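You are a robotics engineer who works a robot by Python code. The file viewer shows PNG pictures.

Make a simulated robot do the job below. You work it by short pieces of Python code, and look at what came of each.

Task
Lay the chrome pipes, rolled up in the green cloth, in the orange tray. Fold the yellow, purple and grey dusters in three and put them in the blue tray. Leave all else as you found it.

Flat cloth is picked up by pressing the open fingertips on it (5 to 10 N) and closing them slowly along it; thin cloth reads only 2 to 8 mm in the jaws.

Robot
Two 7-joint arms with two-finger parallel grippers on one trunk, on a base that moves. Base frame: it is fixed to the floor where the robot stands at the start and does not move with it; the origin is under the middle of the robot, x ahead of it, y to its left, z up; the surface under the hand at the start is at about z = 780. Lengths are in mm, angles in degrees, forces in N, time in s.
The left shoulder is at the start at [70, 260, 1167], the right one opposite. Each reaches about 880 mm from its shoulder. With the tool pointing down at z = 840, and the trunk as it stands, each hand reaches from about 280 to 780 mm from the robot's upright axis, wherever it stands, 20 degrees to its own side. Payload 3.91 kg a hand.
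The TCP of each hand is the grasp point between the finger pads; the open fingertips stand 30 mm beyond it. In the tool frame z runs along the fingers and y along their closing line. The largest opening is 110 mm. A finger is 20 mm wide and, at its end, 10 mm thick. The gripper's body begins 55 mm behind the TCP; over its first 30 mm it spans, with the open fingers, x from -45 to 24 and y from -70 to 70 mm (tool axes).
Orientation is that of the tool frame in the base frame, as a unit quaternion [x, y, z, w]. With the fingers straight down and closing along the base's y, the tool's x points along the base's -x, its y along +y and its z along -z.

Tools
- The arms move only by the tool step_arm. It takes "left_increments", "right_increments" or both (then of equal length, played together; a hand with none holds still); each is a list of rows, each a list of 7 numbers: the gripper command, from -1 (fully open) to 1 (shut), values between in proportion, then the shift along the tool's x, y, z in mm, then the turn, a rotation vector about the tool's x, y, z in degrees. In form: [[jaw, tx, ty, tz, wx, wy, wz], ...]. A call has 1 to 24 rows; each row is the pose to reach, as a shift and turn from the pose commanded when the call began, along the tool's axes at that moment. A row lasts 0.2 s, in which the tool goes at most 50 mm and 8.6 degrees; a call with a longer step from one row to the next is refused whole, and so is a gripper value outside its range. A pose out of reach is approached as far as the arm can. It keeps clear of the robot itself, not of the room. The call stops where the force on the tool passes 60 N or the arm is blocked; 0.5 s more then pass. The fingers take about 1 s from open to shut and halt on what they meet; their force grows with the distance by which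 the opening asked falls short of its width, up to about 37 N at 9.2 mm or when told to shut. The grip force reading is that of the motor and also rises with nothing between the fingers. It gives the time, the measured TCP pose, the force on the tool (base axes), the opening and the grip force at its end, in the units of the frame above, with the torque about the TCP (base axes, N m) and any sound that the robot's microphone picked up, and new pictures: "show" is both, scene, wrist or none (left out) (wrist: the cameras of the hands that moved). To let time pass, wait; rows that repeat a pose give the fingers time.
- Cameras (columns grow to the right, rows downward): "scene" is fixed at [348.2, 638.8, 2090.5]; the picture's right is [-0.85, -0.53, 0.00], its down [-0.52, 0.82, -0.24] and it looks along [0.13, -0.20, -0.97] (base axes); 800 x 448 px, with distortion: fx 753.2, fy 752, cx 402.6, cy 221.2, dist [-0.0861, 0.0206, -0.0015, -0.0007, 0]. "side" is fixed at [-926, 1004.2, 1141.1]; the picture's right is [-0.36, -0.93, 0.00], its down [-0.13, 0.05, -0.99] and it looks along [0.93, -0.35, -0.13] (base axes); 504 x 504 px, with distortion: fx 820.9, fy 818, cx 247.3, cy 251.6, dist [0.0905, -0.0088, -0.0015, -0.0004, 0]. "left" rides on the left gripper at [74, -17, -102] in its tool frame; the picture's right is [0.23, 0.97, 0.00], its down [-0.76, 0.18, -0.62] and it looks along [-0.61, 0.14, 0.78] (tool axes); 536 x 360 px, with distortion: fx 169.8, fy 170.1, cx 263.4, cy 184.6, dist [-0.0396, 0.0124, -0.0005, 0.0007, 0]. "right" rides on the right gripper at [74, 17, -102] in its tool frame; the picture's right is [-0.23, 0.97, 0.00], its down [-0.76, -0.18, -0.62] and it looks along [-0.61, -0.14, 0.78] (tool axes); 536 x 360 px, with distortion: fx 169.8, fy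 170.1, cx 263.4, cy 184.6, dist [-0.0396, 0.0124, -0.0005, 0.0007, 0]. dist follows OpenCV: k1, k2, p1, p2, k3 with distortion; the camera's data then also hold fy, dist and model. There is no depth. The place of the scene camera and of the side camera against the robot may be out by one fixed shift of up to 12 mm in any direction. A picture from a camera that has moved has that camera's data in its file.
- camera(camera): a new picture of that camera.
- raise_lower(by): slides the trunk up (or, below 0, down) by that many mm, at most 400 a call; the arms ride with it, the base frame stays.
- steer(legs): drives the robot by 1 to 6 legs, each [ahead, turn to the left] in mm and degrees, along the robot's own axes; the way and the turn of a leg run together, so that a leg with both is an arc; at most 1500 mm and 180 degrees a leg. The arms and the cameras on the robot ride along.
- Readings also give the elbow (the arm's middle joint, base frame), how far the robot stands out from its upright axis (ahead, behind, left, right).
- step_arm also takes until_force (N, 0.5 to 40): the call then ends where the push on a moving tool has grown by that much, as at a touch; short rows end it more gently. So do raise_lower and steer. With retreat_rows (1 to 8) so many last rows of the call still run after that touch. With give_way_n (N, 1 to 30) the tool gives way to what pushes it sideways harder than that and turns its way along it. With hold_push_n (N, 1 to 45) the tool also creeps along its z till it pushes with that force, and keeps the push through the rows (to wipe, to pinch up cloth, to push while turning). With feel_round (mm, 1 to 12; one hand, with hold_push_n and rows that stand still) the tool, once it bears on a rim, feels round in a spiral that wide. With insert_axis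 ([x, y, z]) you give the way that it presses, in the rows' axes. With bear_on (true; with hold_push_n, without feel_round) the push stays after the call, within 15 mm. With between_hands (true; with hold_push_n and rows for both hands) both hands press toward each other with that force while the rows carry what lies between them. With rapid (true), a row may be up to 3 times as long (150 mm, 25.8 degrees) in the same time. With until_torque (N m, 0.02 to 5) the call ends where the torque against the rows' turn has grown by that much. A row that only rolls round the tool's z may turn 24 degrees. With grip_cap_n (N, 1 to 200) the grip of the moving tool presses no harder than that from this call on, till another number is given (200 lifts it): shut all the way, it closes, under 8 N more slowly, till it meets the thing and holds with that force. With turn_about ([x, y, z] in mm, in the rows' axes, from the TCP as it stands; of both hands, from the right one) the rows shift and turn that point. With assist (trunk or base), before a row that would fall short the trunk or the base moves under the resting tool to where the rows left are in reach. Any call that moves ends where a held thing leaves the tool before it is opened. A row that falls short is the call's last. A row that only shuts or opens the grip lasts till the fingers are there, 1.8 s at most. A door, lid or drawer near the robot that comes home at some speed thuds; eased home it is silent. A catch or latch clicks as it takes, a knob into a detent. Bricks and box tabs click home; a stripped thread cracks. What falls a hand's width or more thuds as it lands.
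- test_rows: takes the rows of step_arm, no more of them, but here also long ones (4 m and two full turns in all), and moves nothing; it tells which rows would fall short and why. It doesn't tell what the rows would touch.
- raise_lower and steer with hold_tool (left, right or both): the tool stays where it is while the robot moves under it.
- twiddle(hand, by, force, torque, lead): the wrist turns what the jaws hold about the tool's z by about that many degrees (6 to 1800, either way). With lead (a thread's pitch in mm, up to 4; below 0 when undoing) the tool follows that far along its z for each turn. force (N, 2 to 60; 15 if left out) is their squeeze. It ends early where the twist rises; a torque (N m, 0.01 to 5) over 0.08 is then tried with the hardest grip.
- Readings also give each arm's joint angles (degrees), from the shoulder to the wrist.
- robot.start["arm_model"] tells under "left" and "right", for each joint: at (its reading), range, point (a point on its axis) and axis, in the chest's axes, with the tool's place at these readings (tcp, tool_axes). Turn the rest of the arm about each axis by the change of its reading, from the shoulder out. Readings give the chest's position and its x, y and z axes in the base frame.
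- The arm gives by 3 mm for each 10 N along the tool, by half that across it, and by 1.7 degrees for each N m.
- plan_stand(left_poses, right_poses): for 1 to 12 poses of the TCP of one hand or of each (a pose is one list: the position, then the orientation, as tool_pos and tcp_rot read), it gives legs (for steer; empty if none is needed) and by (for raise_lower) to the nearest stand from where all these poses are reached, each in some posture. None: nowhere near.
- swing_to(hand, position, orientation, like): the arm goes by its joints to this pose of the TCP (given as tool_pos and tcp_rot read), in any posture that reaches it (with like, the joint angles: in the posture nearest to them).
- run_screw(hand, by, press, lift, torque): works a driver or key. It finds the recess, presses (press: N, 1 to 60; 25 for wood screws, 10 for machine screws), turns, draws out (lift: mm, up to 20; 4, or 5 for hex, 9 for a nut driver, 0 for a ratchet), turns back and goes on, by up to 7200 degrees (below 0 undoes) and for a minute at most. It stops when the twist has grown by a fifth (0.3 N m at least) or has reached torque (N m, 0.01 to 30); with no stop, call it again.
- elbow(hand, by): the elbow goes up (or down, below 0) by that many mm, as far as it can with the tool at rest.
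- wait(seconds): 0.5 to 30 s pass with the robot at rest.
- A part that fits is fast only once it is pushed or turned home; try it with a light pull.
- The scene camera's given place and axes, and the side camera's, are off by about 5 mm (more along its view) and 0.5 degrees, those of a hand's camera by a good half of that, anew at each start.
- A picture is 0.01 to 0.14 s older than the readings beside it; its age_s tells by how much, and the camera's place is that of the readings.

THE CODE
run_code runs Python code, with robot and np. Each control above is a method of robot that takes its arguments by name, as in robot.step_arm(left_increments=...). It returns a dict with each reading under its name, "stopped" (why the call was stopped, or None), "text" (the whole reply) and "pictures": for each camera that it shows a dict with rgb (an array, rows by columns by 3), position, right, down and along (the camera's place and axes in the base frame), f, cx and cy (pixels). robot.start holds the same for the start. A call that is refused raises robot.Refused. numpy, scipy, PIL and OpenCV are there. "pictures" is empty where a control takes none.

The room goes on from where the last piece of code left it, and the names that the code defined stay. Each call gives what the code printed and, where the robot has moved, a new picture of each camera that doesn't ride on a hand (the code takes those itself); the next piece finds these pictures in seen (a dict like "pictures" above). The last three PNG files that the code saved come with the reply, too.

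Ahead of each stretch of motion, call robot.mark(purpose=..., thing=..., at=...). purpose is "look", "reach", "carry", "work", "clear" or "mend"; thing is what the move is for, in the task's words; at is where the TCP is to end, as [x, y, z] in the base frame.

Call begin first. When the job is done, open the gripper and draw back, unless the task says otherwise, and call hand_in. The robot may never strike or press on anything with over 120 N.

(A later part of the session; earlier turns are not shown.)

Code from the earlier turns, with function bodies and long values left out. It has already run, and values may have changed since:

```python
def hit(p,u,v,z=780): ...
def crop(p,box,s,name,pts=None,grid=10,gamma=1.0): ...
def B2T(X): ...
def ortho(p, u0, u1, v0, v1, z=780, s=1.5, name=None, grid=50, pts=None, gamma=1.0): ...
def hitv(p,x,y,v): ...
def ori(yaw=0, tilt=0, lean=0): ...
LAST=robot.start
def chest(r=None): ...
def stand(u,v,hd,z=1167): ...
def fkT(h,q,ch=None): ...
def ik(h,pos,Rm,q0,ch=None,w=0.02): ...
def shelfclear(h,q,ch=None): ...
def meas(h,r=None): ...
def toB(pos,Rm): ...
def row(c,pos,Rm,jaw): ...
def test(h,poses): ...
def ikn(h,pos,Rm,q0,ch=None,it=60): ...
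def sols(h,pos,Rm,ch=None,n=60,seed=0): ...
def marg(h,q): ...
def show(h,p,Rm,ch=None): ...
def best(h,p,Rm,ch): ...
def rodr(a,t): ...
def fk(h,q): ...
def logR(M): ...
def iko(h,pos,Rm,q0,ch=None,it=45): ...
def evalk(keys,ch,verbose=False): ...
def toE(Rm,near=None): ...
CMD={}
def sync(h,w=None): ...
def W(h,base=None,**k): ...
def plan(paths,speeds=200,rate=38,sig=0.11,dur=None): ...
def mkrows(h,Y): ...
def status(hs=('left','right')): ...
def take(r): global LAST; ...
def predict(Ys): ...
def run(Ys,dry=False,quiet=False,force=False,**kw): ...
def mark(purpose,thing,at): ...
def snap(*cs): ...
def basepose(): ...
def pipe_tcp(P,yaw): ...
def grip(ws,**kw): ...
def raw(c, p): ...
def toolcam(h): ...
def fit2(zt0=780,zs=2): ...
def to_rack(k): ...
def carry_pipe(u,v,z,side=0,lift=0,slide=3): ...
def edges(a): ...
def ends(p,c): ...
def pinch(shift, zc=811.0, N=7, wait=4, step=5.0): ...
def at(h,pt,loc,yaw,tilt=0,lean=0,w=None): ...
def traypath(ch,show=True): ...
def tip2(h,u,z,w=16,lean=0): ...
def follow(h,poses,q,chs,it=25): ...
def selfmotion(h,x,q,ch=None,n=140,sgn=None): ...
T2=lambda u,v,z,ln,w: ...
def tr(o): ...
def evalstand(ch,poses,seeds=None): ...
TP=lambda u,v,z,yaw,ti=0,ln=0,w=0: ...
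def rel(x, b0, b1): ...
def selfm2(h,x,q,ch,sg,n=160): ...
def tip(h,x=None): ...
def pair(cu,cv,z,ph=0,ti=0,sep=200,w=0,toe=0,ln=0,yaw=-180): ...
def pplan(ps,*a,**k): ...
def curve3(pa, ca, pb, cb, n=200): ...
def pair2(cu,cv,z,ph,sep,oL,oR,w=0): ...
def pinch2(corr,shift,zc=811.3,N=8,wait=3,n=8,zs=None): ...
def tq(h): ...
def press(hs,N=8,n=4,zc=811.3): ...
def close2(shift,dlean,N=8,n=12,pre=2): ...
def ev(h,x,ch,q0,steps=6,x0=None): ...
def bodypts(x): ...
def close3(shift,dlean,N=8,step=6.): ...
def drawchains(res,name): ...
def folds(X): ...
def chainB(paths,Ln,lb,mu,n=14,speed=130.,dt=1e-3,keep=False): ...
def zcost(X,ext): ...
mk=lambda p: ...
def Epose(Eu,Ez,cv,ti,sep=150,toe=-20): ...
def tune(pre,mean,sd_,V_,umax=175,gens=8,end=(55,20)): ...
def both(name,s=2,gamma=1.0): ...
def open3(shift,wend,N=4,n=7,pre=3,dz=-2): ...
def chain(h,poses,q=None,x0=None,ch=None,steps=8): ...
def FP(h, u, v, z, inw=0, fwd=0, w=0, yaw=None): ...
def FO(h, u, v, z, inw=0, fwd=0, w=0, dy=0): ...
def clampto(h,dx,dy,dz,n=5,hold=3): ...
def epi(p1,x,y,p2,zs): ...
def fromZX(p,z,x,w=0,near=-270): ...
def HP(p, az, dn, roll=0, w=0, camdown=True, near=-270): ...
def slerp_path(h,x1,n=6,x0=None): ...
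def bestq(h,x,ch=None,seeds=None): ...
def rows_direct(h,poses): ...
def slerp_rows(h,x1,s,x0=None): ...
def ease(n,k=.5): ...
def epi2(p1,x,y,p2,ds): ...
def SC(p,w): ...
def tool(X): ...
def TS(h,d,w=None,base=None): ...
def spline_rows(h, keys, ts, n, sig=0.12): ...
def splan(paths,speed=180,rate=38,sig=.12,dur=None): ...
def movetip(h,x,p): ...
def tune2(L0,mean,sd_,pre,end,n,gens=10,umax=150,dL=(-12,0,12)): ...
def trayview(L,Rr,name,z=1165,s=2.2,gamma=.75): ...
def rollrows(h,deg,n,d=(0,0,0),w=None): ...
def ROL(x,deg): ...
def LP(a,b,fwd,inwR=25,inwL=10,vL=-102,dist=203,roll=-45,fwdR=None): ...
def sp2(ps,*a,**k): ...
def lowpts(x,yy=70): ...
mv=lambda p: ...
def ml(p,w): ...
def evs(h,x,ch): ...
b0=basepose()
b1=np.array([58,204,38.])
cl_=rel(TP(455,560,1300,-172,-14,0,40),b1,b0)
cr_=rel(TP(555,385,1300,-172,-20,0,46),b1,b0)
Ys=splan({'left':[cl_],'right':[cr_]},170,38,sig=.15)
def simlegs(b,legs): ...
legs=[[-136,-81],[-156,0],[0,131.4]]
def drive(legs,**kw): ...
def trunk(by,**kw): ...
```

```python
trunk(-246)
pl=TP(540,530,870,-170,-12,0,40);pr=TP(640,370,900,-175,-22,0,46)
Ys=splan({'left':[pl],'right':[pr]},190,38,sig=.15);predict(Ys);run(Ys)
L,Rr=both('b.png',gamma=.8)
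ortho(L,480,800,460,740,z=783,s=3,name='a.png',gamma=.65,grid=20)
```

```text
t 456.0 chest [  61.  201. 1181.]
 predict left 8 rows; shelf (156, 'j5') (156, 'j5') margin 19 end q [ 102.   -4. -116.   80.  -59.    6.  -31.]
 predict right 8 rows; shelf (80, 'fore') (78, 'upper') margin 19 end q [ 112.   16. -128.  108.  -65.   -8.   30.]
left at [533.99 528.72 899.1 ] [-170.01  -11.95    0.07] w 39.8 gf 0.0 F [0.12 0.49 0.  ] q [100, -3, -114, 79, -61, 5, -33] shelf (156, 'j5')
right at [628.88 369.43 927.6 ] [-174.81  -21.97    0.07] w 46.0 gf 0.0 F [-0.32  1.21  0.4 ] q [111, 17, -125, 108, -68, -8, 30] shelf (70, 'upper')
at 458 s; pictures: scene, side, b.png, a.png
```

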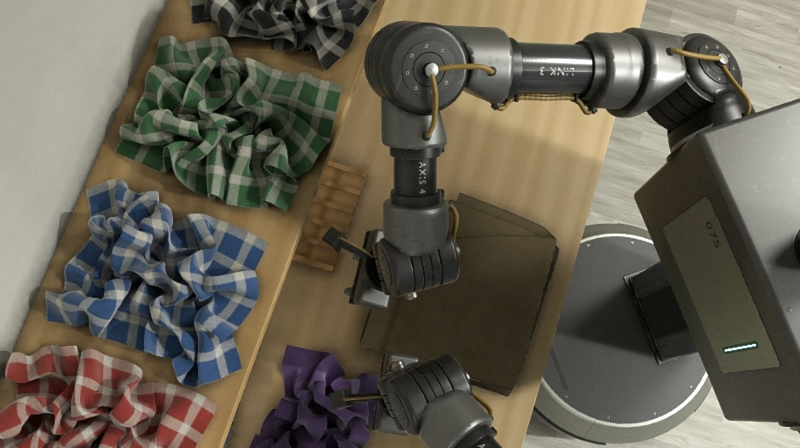

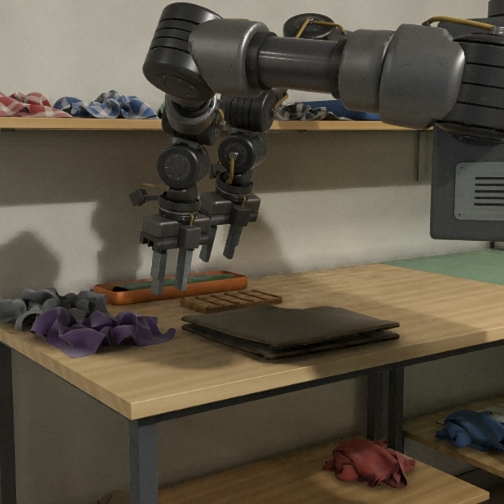

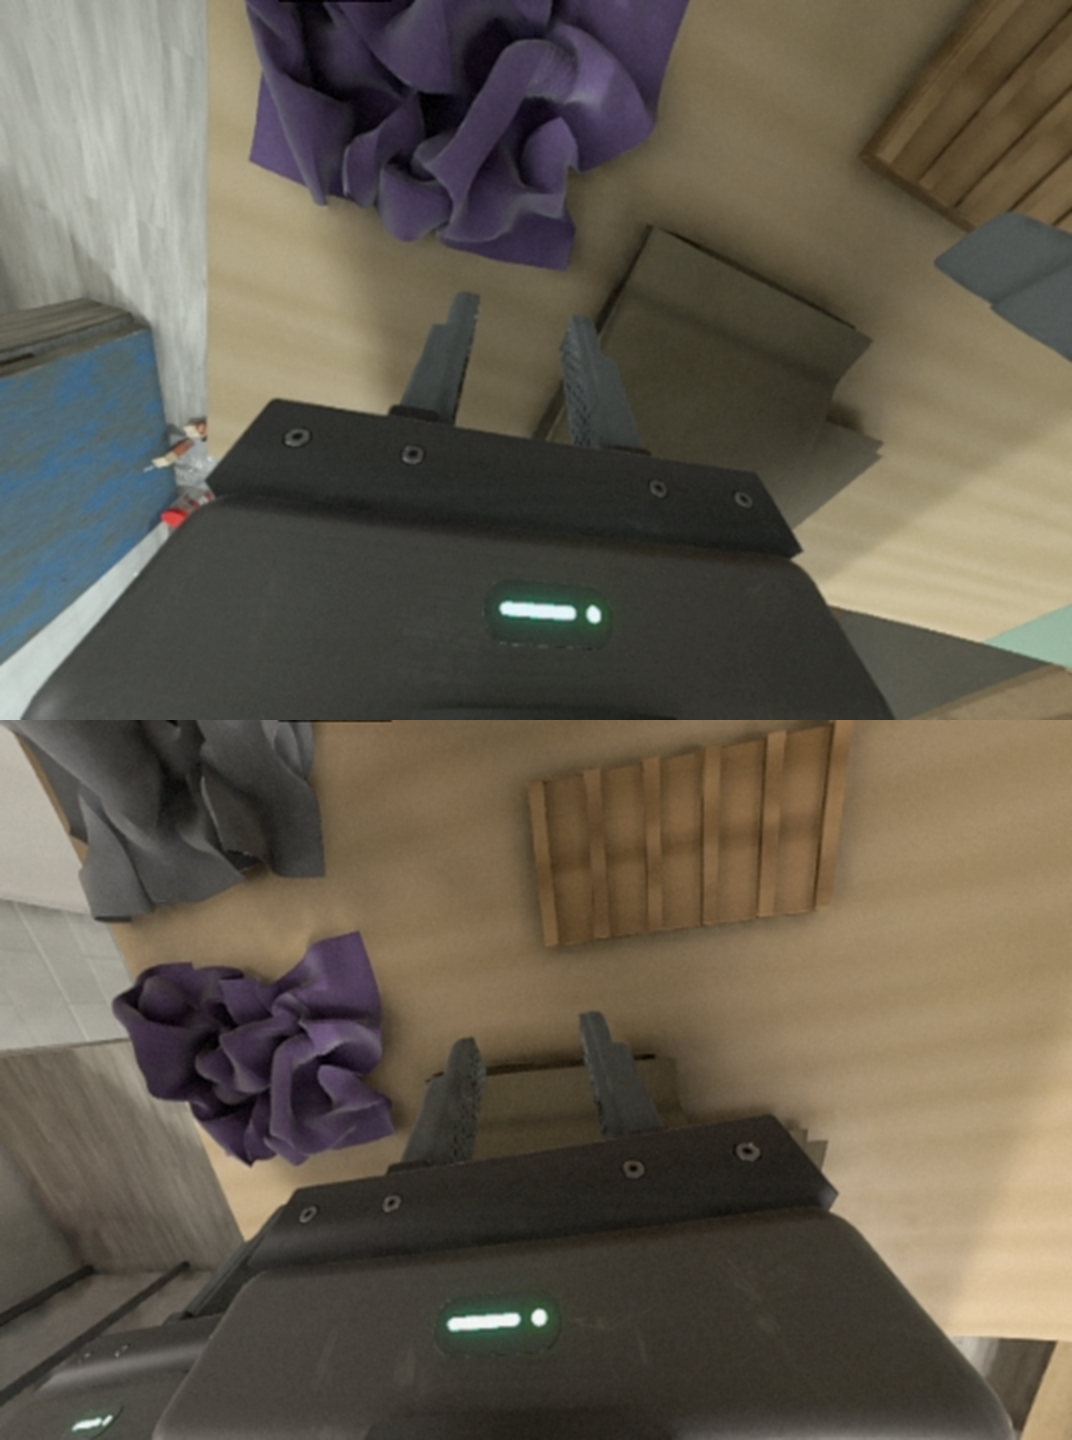

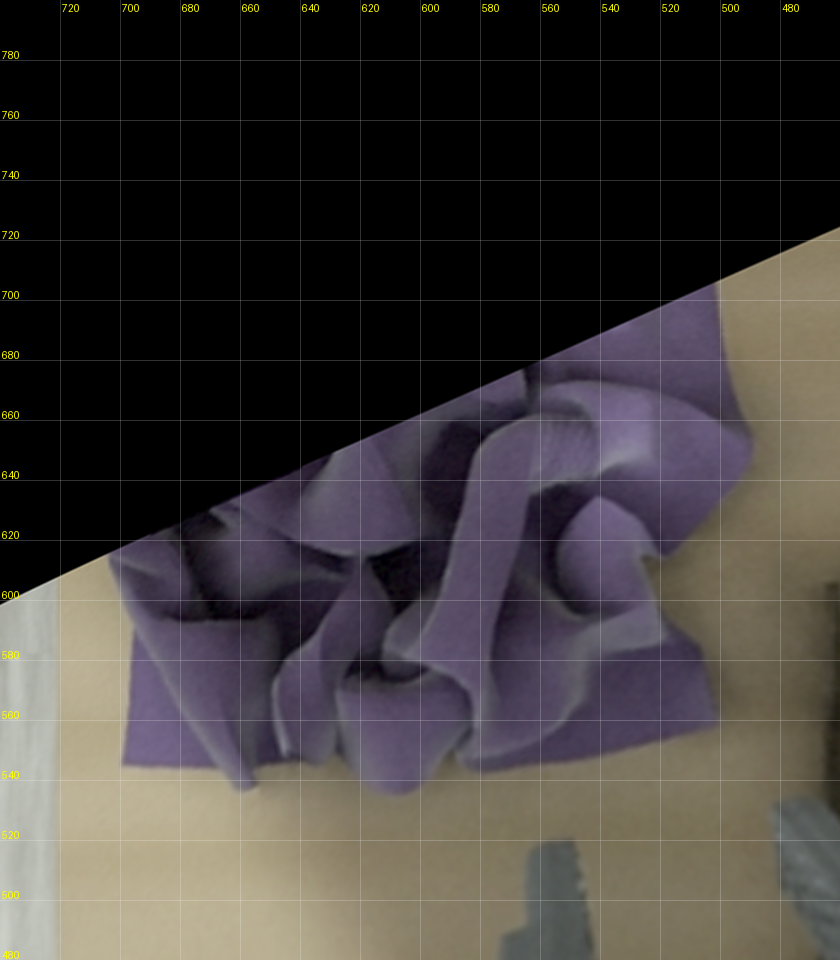

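```python
D,=snap('side')
crop(L,(200,50,340,150),9,'a.png',grid=10,gamma=.6);crop(Rr,(110,90,230,230),7,'b.png',grid=10,gamma=.6);crop(D,(120,300,190,355),14,'c.png',grid=10,gamma=.7)
```

```text
at 458 s; pictures: a.png, b.png, c.png
```

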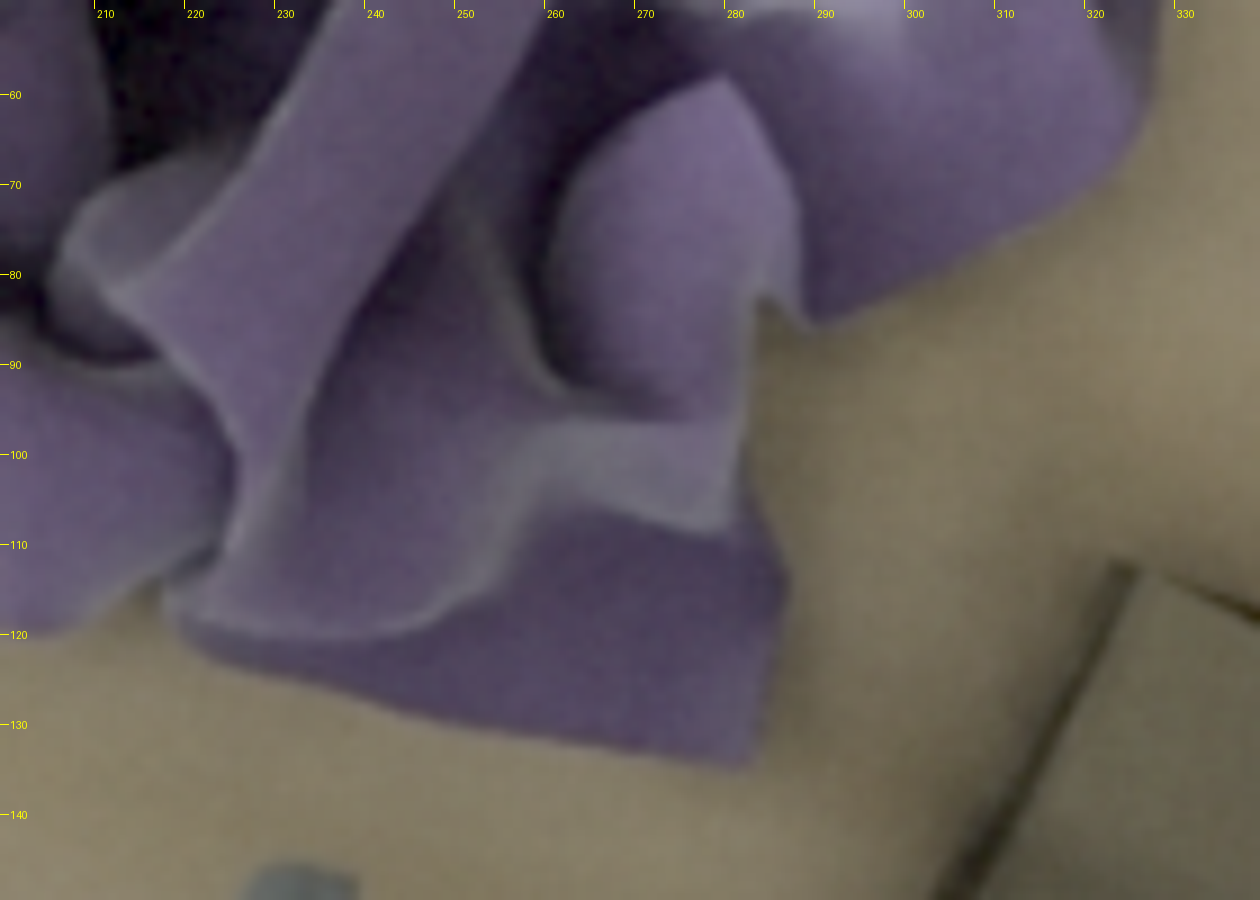

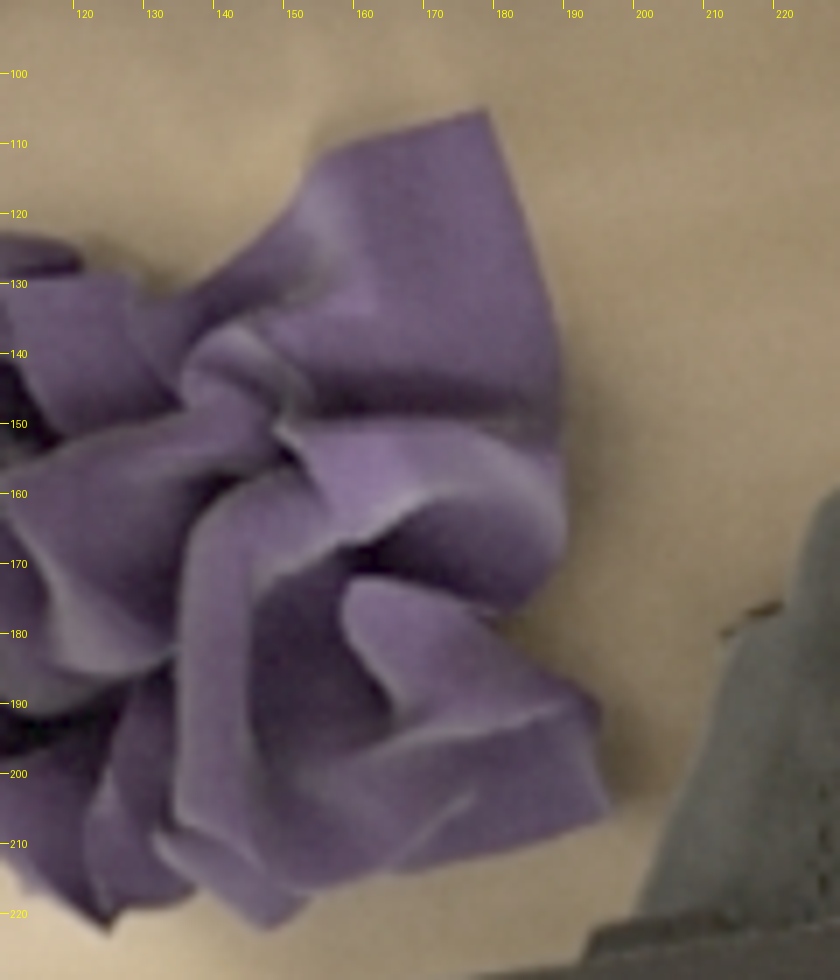

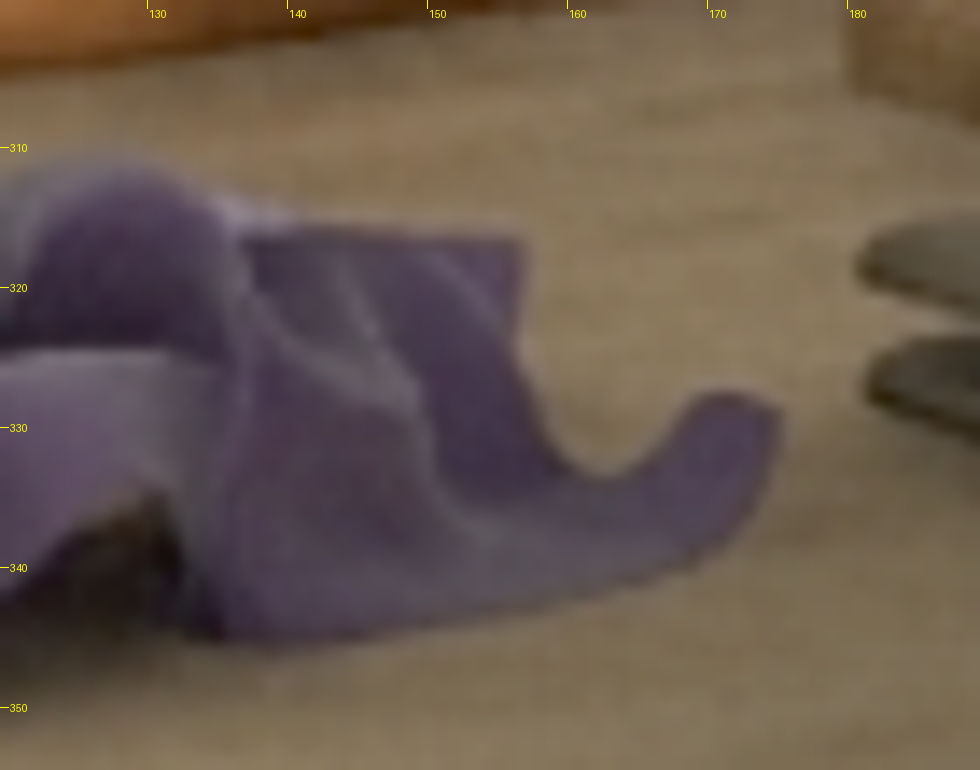

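```python
print('corner',tr([(L,283,135),(Rr,197,206),(D,175.3,329)]),tr([(L,283,135),(Rr,197,206)]))
print('hem1',tr([(L,287.5,114),(Rr,195,191),(D,169.5,328)]),tr([(L,287.5,114),(Rr,195,191)]))
print('valley',tr([(L,281,103),(D,162,333.5)]))
for xy in [(179,105),(156,111),(135,132),(189,138),(150,122)]: print(xy,B2T(hit(Rr,*xy,782)).round())
for xy in [(219,120),(247,129.5),(270,133)]: print(xy,B2T(hit(L,*xy,782)).round())
```

```text
corner (array([560., 505., 797.]), [1.6, 2.6, 1.7]) (array([562., 505., 802.]), [1.2, 1.2])
hem1 (array([585., 506., 793.]), [2.3, 2.4, 3.9]) (array([585., 508., 790.]), [0.8, 0.8])
valley (array([592., 517., 783.]), [3.4, 3.4])
(179, 105) [724. 505. 782.]
(156, 111) [722. 546. 782.]
(135, 132) [696. 594. 782.]
(189, 138) [674. 501. 782.]
(150, 122) [707. 561. 782.]
(219, 120) [544. 585. 782.]
(247, 129.5) [546. 548. 782.]
(270, 133) [554. 517. 782.]
at 458 s; pictures: none, as the robot has not moved
```

```python
g=TP(572,512,785.5,-174,-8,0,28)
mark('reach','purple duster',g)
run(splan({'left':[TP(570,513,820,-174,-8,0,28),g]},[130,70],38,sig=.08))
press(['left'],N=4,n=3,zc=813.2);print(tq('left'))
L,=snap('left');crop(L,(190,70,340,210),7,'a.png',grid=10,gamma=.6)
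D,=snap('side');crop(D,(120,295,200,355),12,'c.png',grid=10,gamma=.7)
```

```text
left at [568.23 510.96 814.5 ] [-173.8    -7.96   -0.22] w 29.9 gf 0.1 F [0.27 0.24 0.  ] q [90, -14, -122, 56, -57, 12, -45] shelf (133, 'j5')
left at [568.37 511.55 812.3 ] [-173.82   -8.15    0.05] w 26.8 gf 0.5 F [-0.2   0.87  5.3 ] q [90, -14, -122, 56, -57, 12, -45] shelf (134, 'fore')
(array([0.05, 0.08, 0.01]), array([-0.2,  0.9,  5.3]))
at 461 s; pictures: scene, side, a.png, c.png
```

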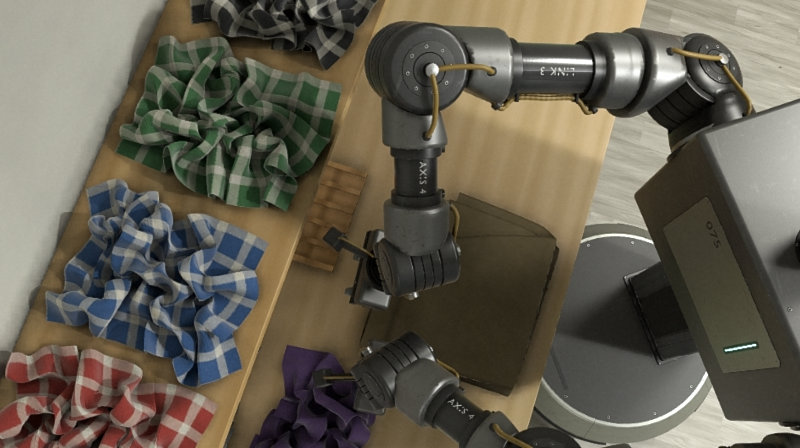

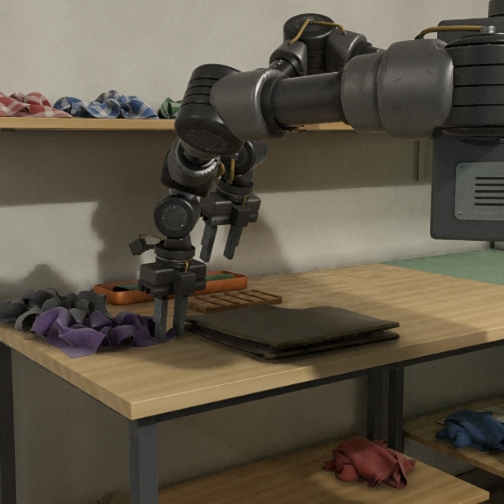

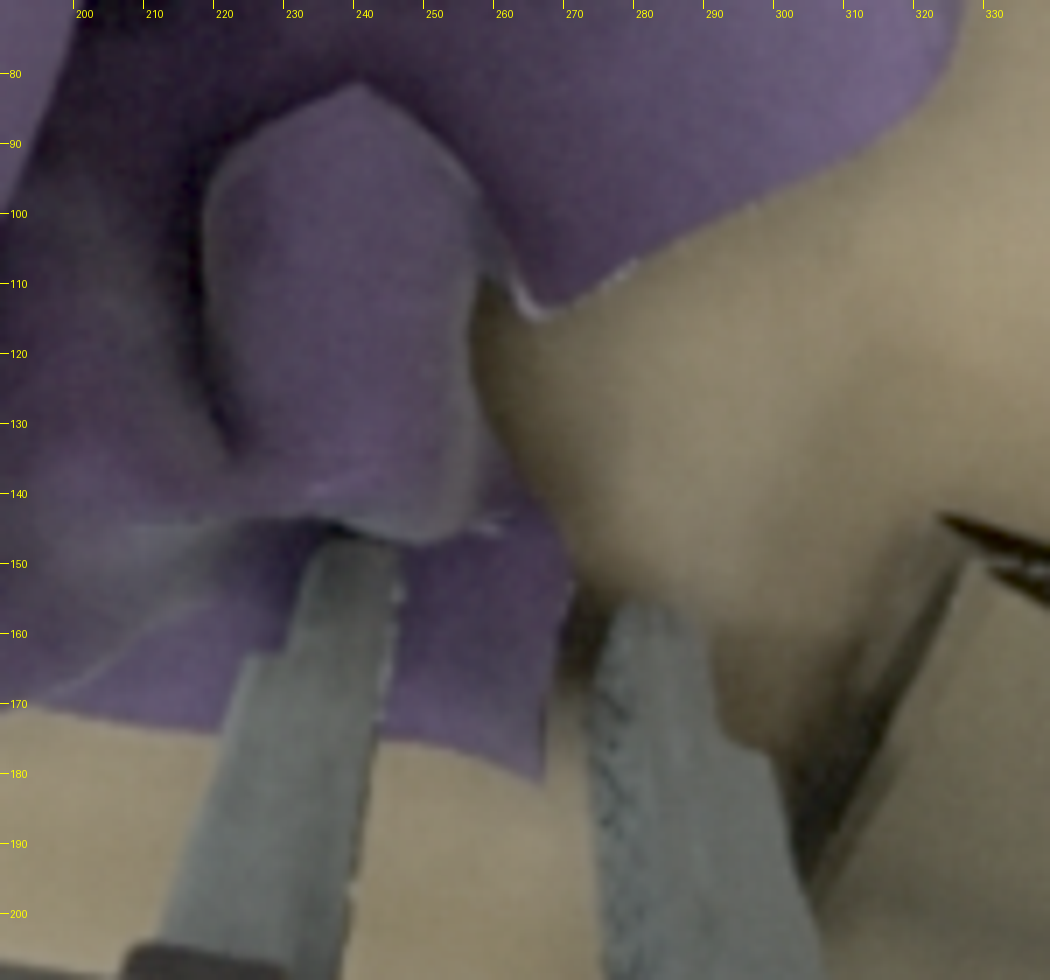

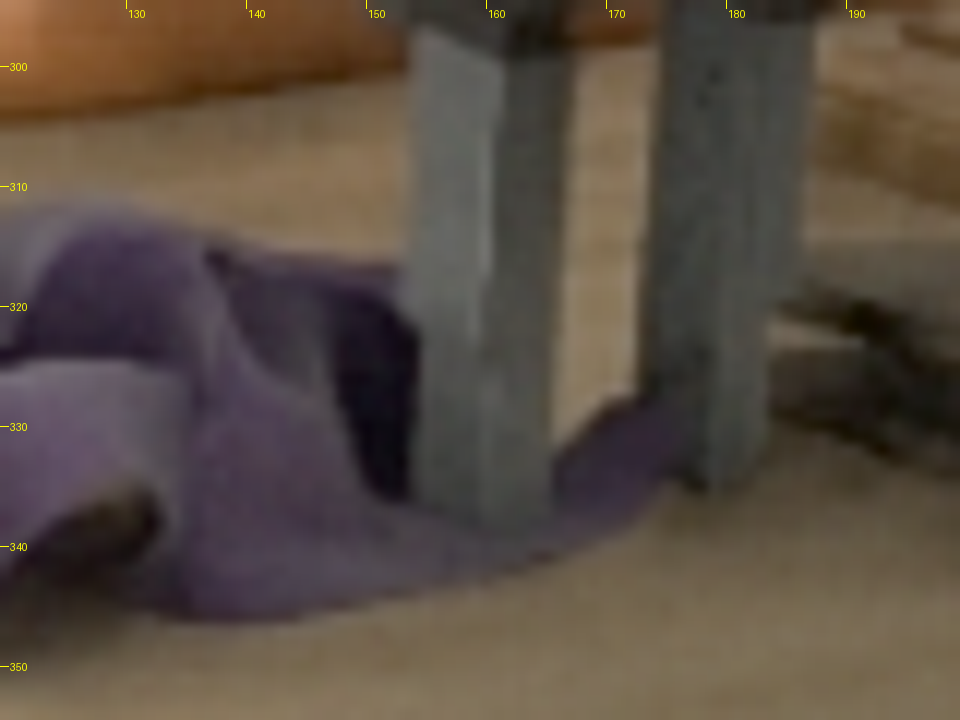

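```python
L,Rr=both('w.png',gamma=0.8)
print(CMD)
```

```text
{'left': array([ 568.56,  511.56,  810.99, -173.82,   -8.15,    0.05,   28.  ]), 'right': array([ 628.8 ,  369.02,  927.82, -175.  ,  -22.  ,    0.  ,   46.  ])}
at 461 s; pictures: w.png
```

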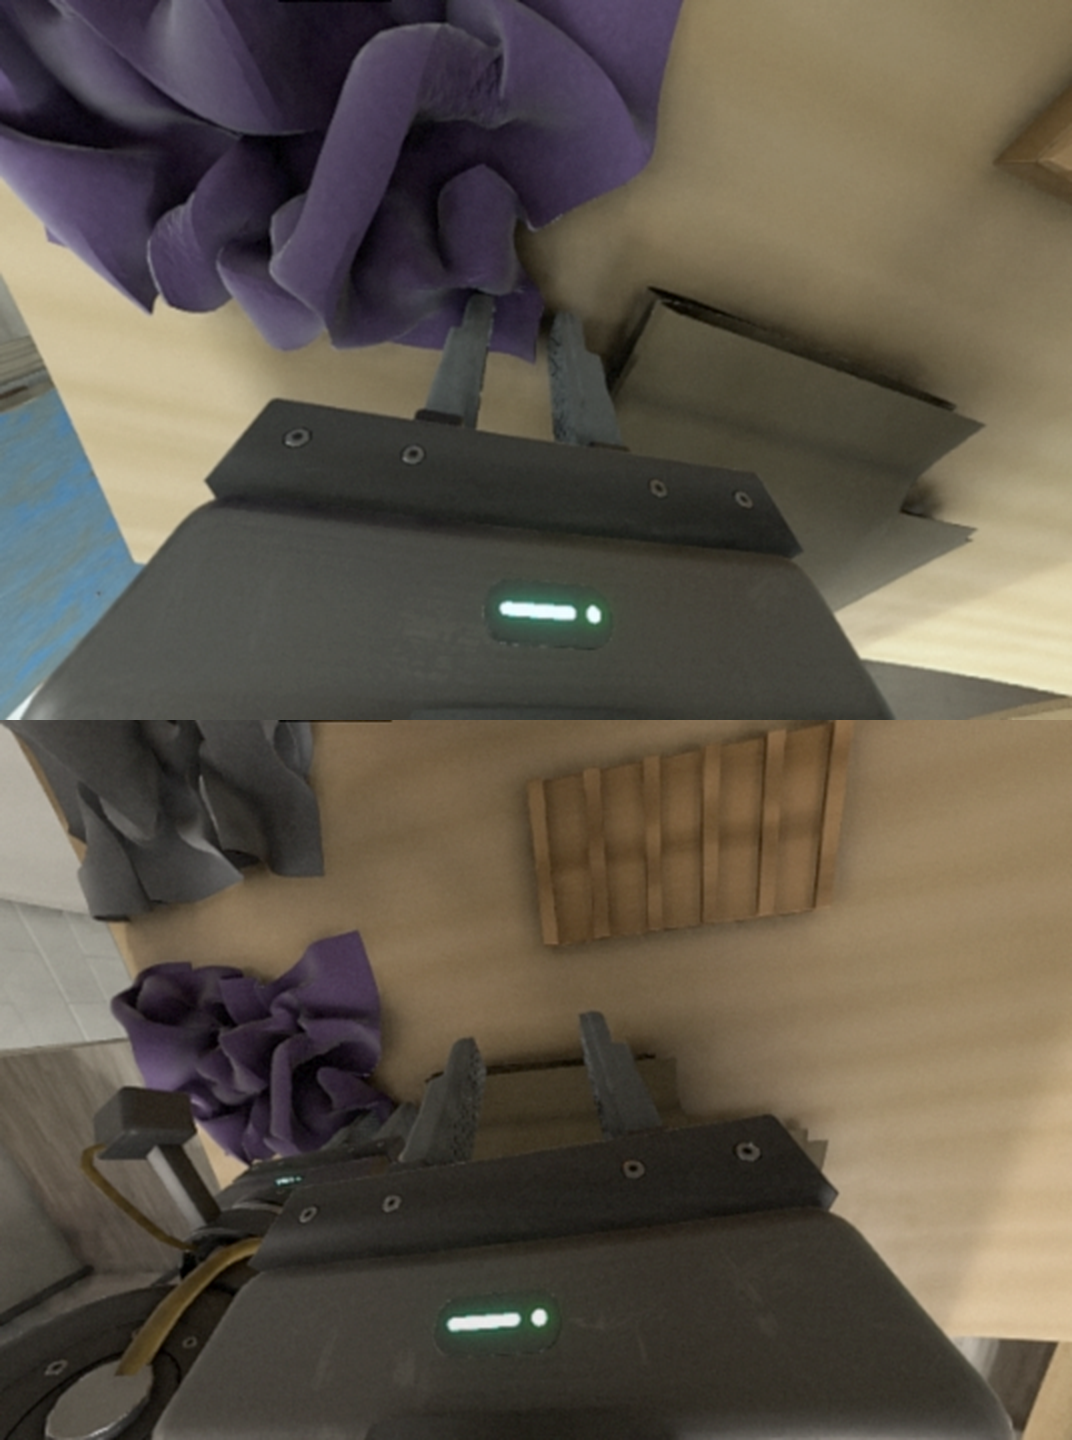

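```python
mark('reach','purple duster',(567,524,812))
r=close3({'left':(-1.3,12.5)},{'left':0},N=4,step=5.)
L,Rr=both('w.png',gamma=0.8)
```

```text
left at [567.6  522.14 812.3 ] [-173.92   -8.19   -0.19] w 1.8 gf 36.8 F [ 0.05 -0.63  3.2 ] q [90, -13, -122, 56, -57, 12, -46] shelf (135, 'fore')
t 462.9 [(array([-0.07,  0.07,  0.02]), array([ 0. , -0.6,  3.2]))]
at 463 s; pictures: scene, side, w.png
```

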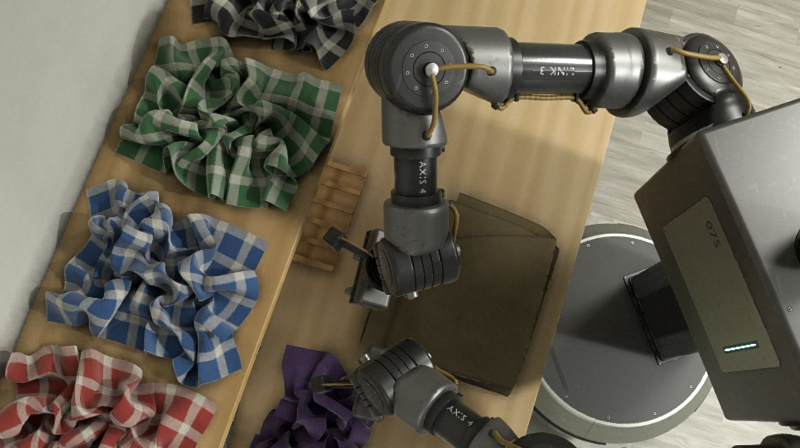

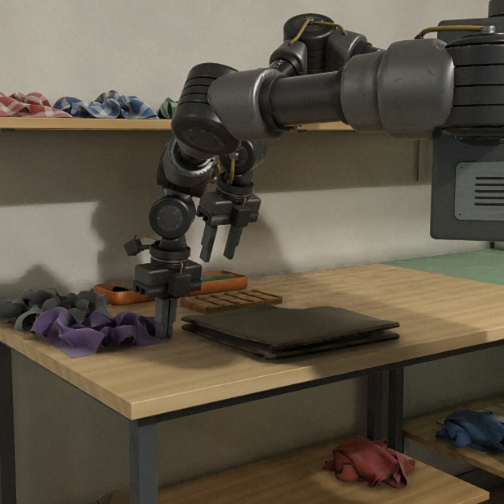

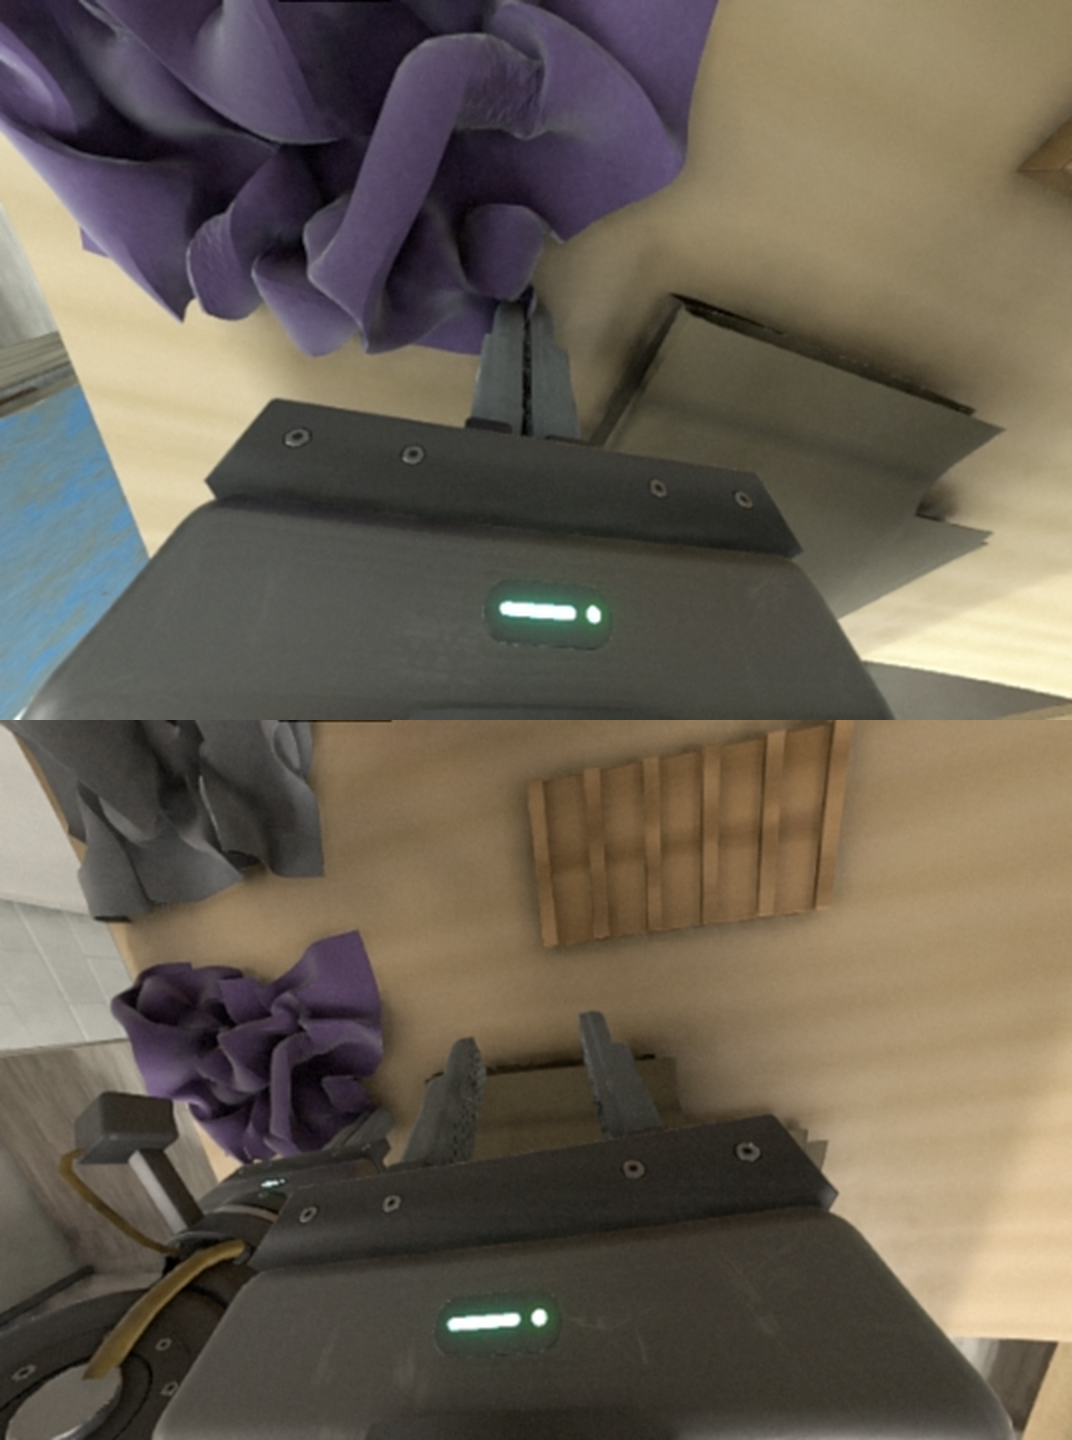

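```python
xl1=W('left',dz=10)
xl2=TP(488,518,800,-178,-15,0,0)
xr1=TP(672,470,885,-172,-22,0,52)
Y=splan({'left':[xl1,W('left',xl2,du=35),xl2],'right':[CMD['right'],W('right',xr1,du=-20,dv=-55,dz=10),xr1]},speed=[60,110,110])
run(Y,dry=True)
chain('left',[xl1,xl2]);chain('right',[xr1,TP(702,535,781,-170,-20,0,52)])
```

```text
predict left 8 rows; shelf (135, 'fore') (133, 'j5') margin 11 end q [  92.    3. -114.   93.  -57.  -11.  -36.]
 predict right 8 rows; shelf (64, 'j5') (64, 'j5') margin 18 end q [ 105.    6. -125.   81.  -65.   -2.   14.]
  every row is in reach
   left [572. 523. 792.] [-174.   -8.   -0.] m 11 11 q [89, -12, -115, 55, -62, 8, -50] elb [ 316.  583. 1161.] shelf (128, 'fore')
   left [488. 518. 800.] [-178.  -15.    0.] m 14 26 q [92, 3, -115, 93, -57, -11, -36] elb [ 269.  672. 1185.] shelf (226, 'j5')
   right [672. 470. 885.] [-172.  -22.    0.] m 19 19 q [105, 6, -125, 81, -65, -2, 14] elb [ 578.  245. 1263.] shelf (64, 'j5')
   right [702. 535. 781.] [-170.  -20.    0.] m 18 18 q [85, -5, -117, 39, -64, -3, -14] elb [ 533.  306. 1134.] shelf (67, 'fore')
at 463 s; pictures: scene, side
```

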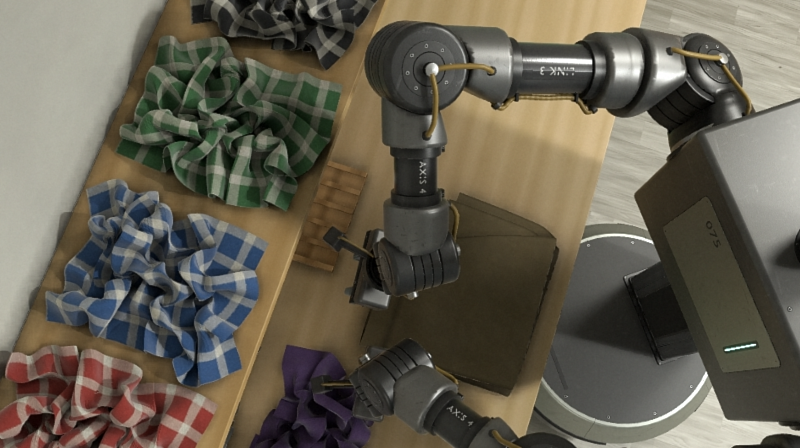

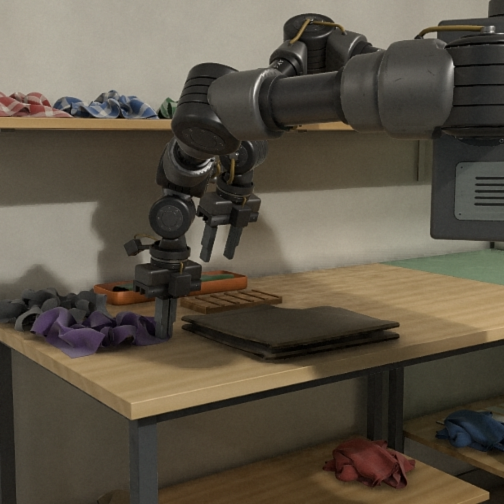

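```python
mark('work','purple duster',xl2)
run(Y)
L,Rr=both('w.png',gamma=0.8)
ortho(Rr,560,800,440,700,z=783,s=3.5,name='o.png',gamma=.7,grid=20)
```

```text
left at [479.93 518.82 828.3 ] [-178.08  -14.79    0.43] w 1.8 gf 37.0 F [ 0.48  0.29 -0.2 ] q [94, 3, -117, 93, -54, -10, -35] shelf (227, 'j5')
right at [661.21 468.77 912.2 ] [-172.22  -21.81    0.19] w 51.0 gf 0.0 F [-0.32  0.8   0.3 ] q [105, 6, -125, 81, -65, -1, 14] shelf (64, 'j5')
at 465 s; pictures: scene, side, w.png, o.png
```

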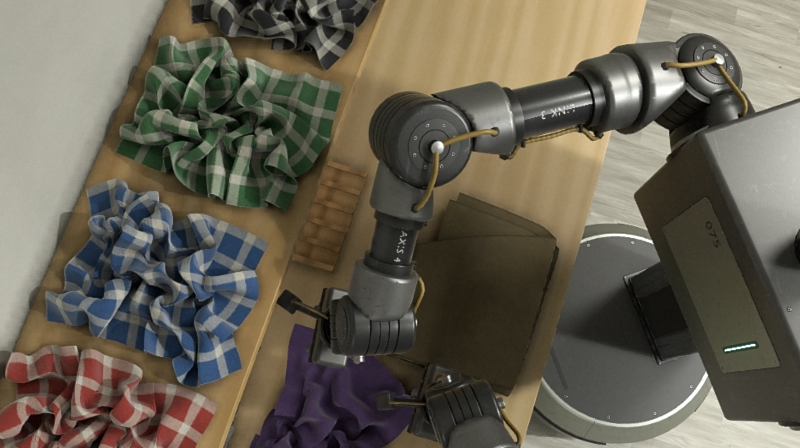

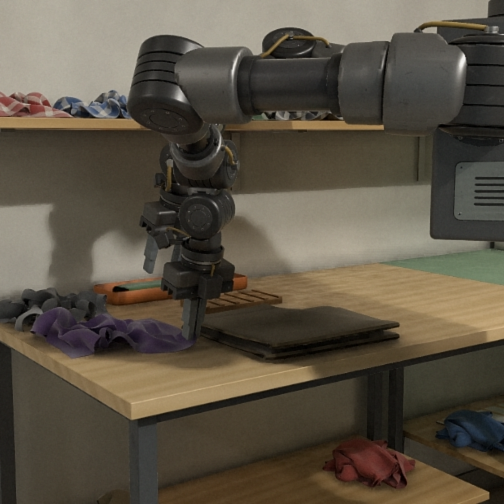

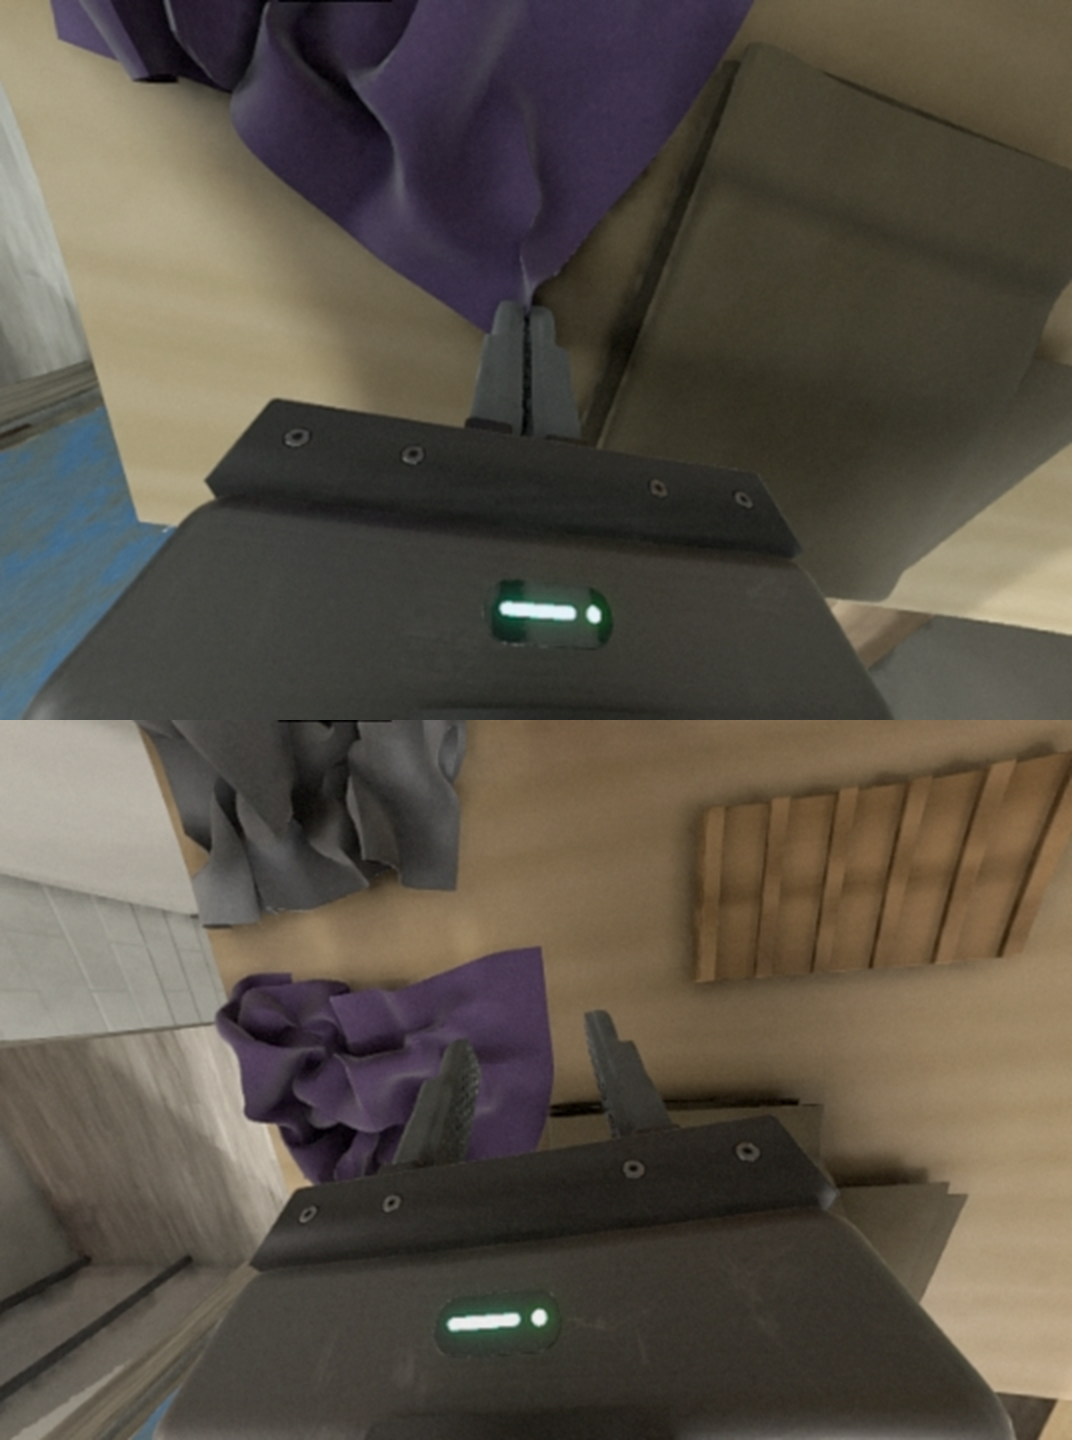

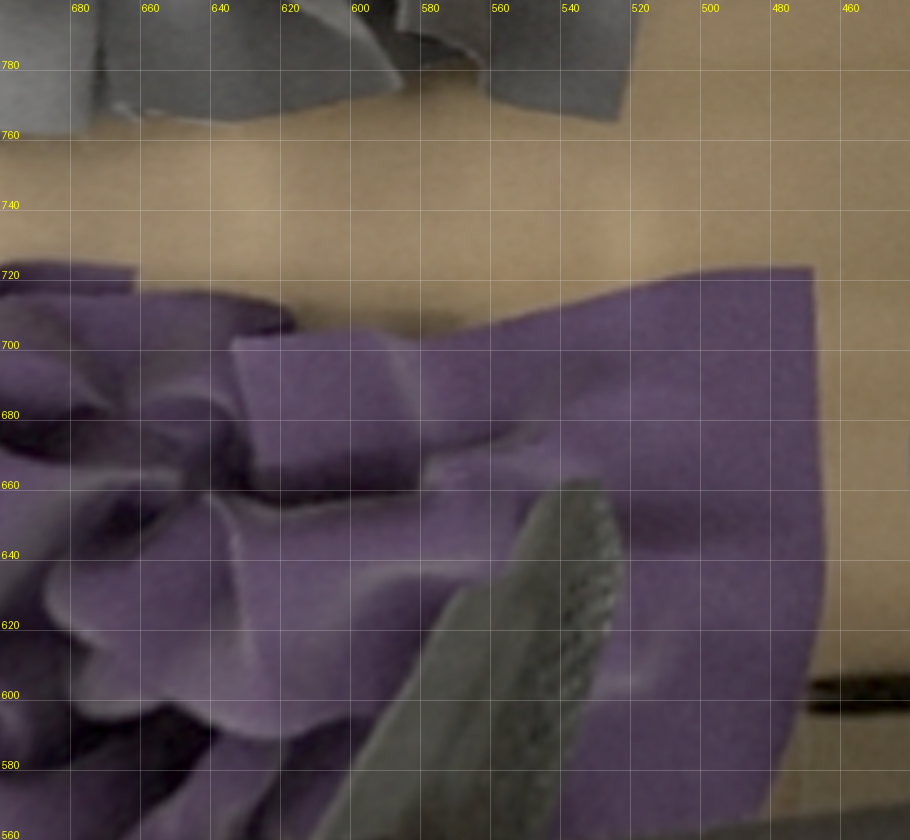

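```python
for ti in (0,-6,-10,-15,-20):
    chain('right',[TP(701,502,782,-173,ti,0,52)])
crop(Rr,(190,90,310,220),8,'c.png',gamma=.7)
print(hit(Rr,271,113.5,782), 'B2T' in globals())
```

```text
right [701. 502. 782.] [-173.    0.    0.] m -1 -1 q [86, -9, -148, 25, -52, 47, -6] elb [ 520.  317. 1130.] shelf (47, 'j5')
   right [701. 502. 782.] [-173.   -6.    0.] m 18 18 q [87, -5, -129, 32, -63, 24, -14] elb [ 535.  306. 1140.] shelf (38, 'fore')
   right [701. 502. 782.] [-173.  -10.    0.] m 19 20 q [87, -2, -122, 40, -64, 12, -12] elb [ 549.  293. 1146.] shelf (41, 'j5')
   right [701. 502. 782.] [-173.  -15.    0.] m 19 20 q [87, 0, -119, 47, -64, 3, -8] elb [ 558.  282. 1150.] shelf (50, 'fore')
   right [701. 502. 782.] [-173.  -20.    0.] m 19 20 q [87, 1, -118, 53, -64, -6, -4] elb [ 563.  277. 1150.] shelf (61, 'fore')
[589.38 626.73 782.  ] True
at 465 s; pictures: c.png
```

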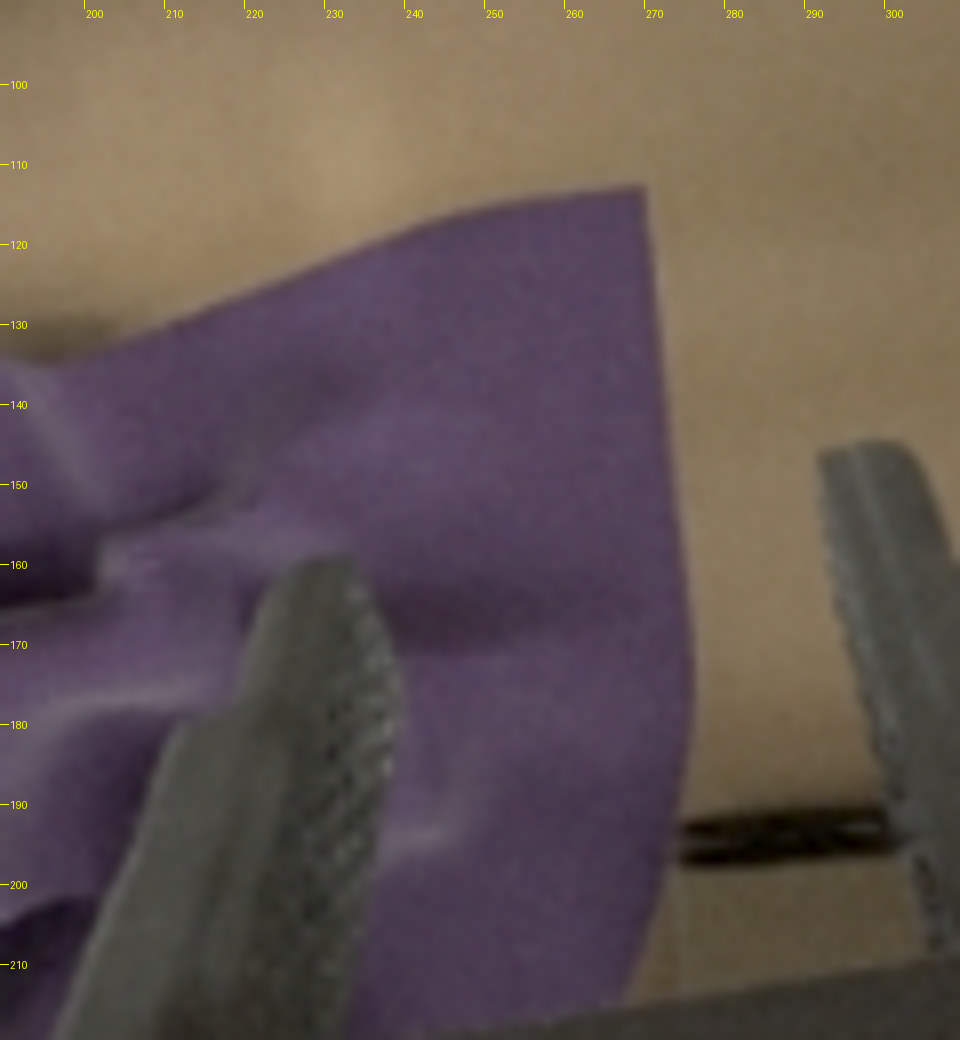

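```python
xg=TP(703,503,788,-176,-10,0,52)
Y=splan({'right':[TP(697,500,825,-175,-14,0,52),xg]},speed=[150,70])
run(Y,dry=True)
mark('reach','purple duster',xg)
run(Y)
L,Rr=both('w.png',gamma=0.8)
ortho(Rr,640,760,440,580,z=782,s=6,name='o.png',gamma=.7,grid=10)
```

```text
predict right 7 rows; shelf (38, 'fore') (33, 'fore') margin 19 end q [  88.   -3. -124.   38.  -64.   14.   -9.]
  every row is in reach
right at [697.08 502.95 817.1 ] [-175.78  -10.11   -0.01] w 51.0 gf 0.1 F [-0.41  0.82  0.6 ] q [89, -3, -126, 40, -62, 16, -7] shelf (41, 'j5')
at 467 s; pictures: scene, side, w.png, o.png
```

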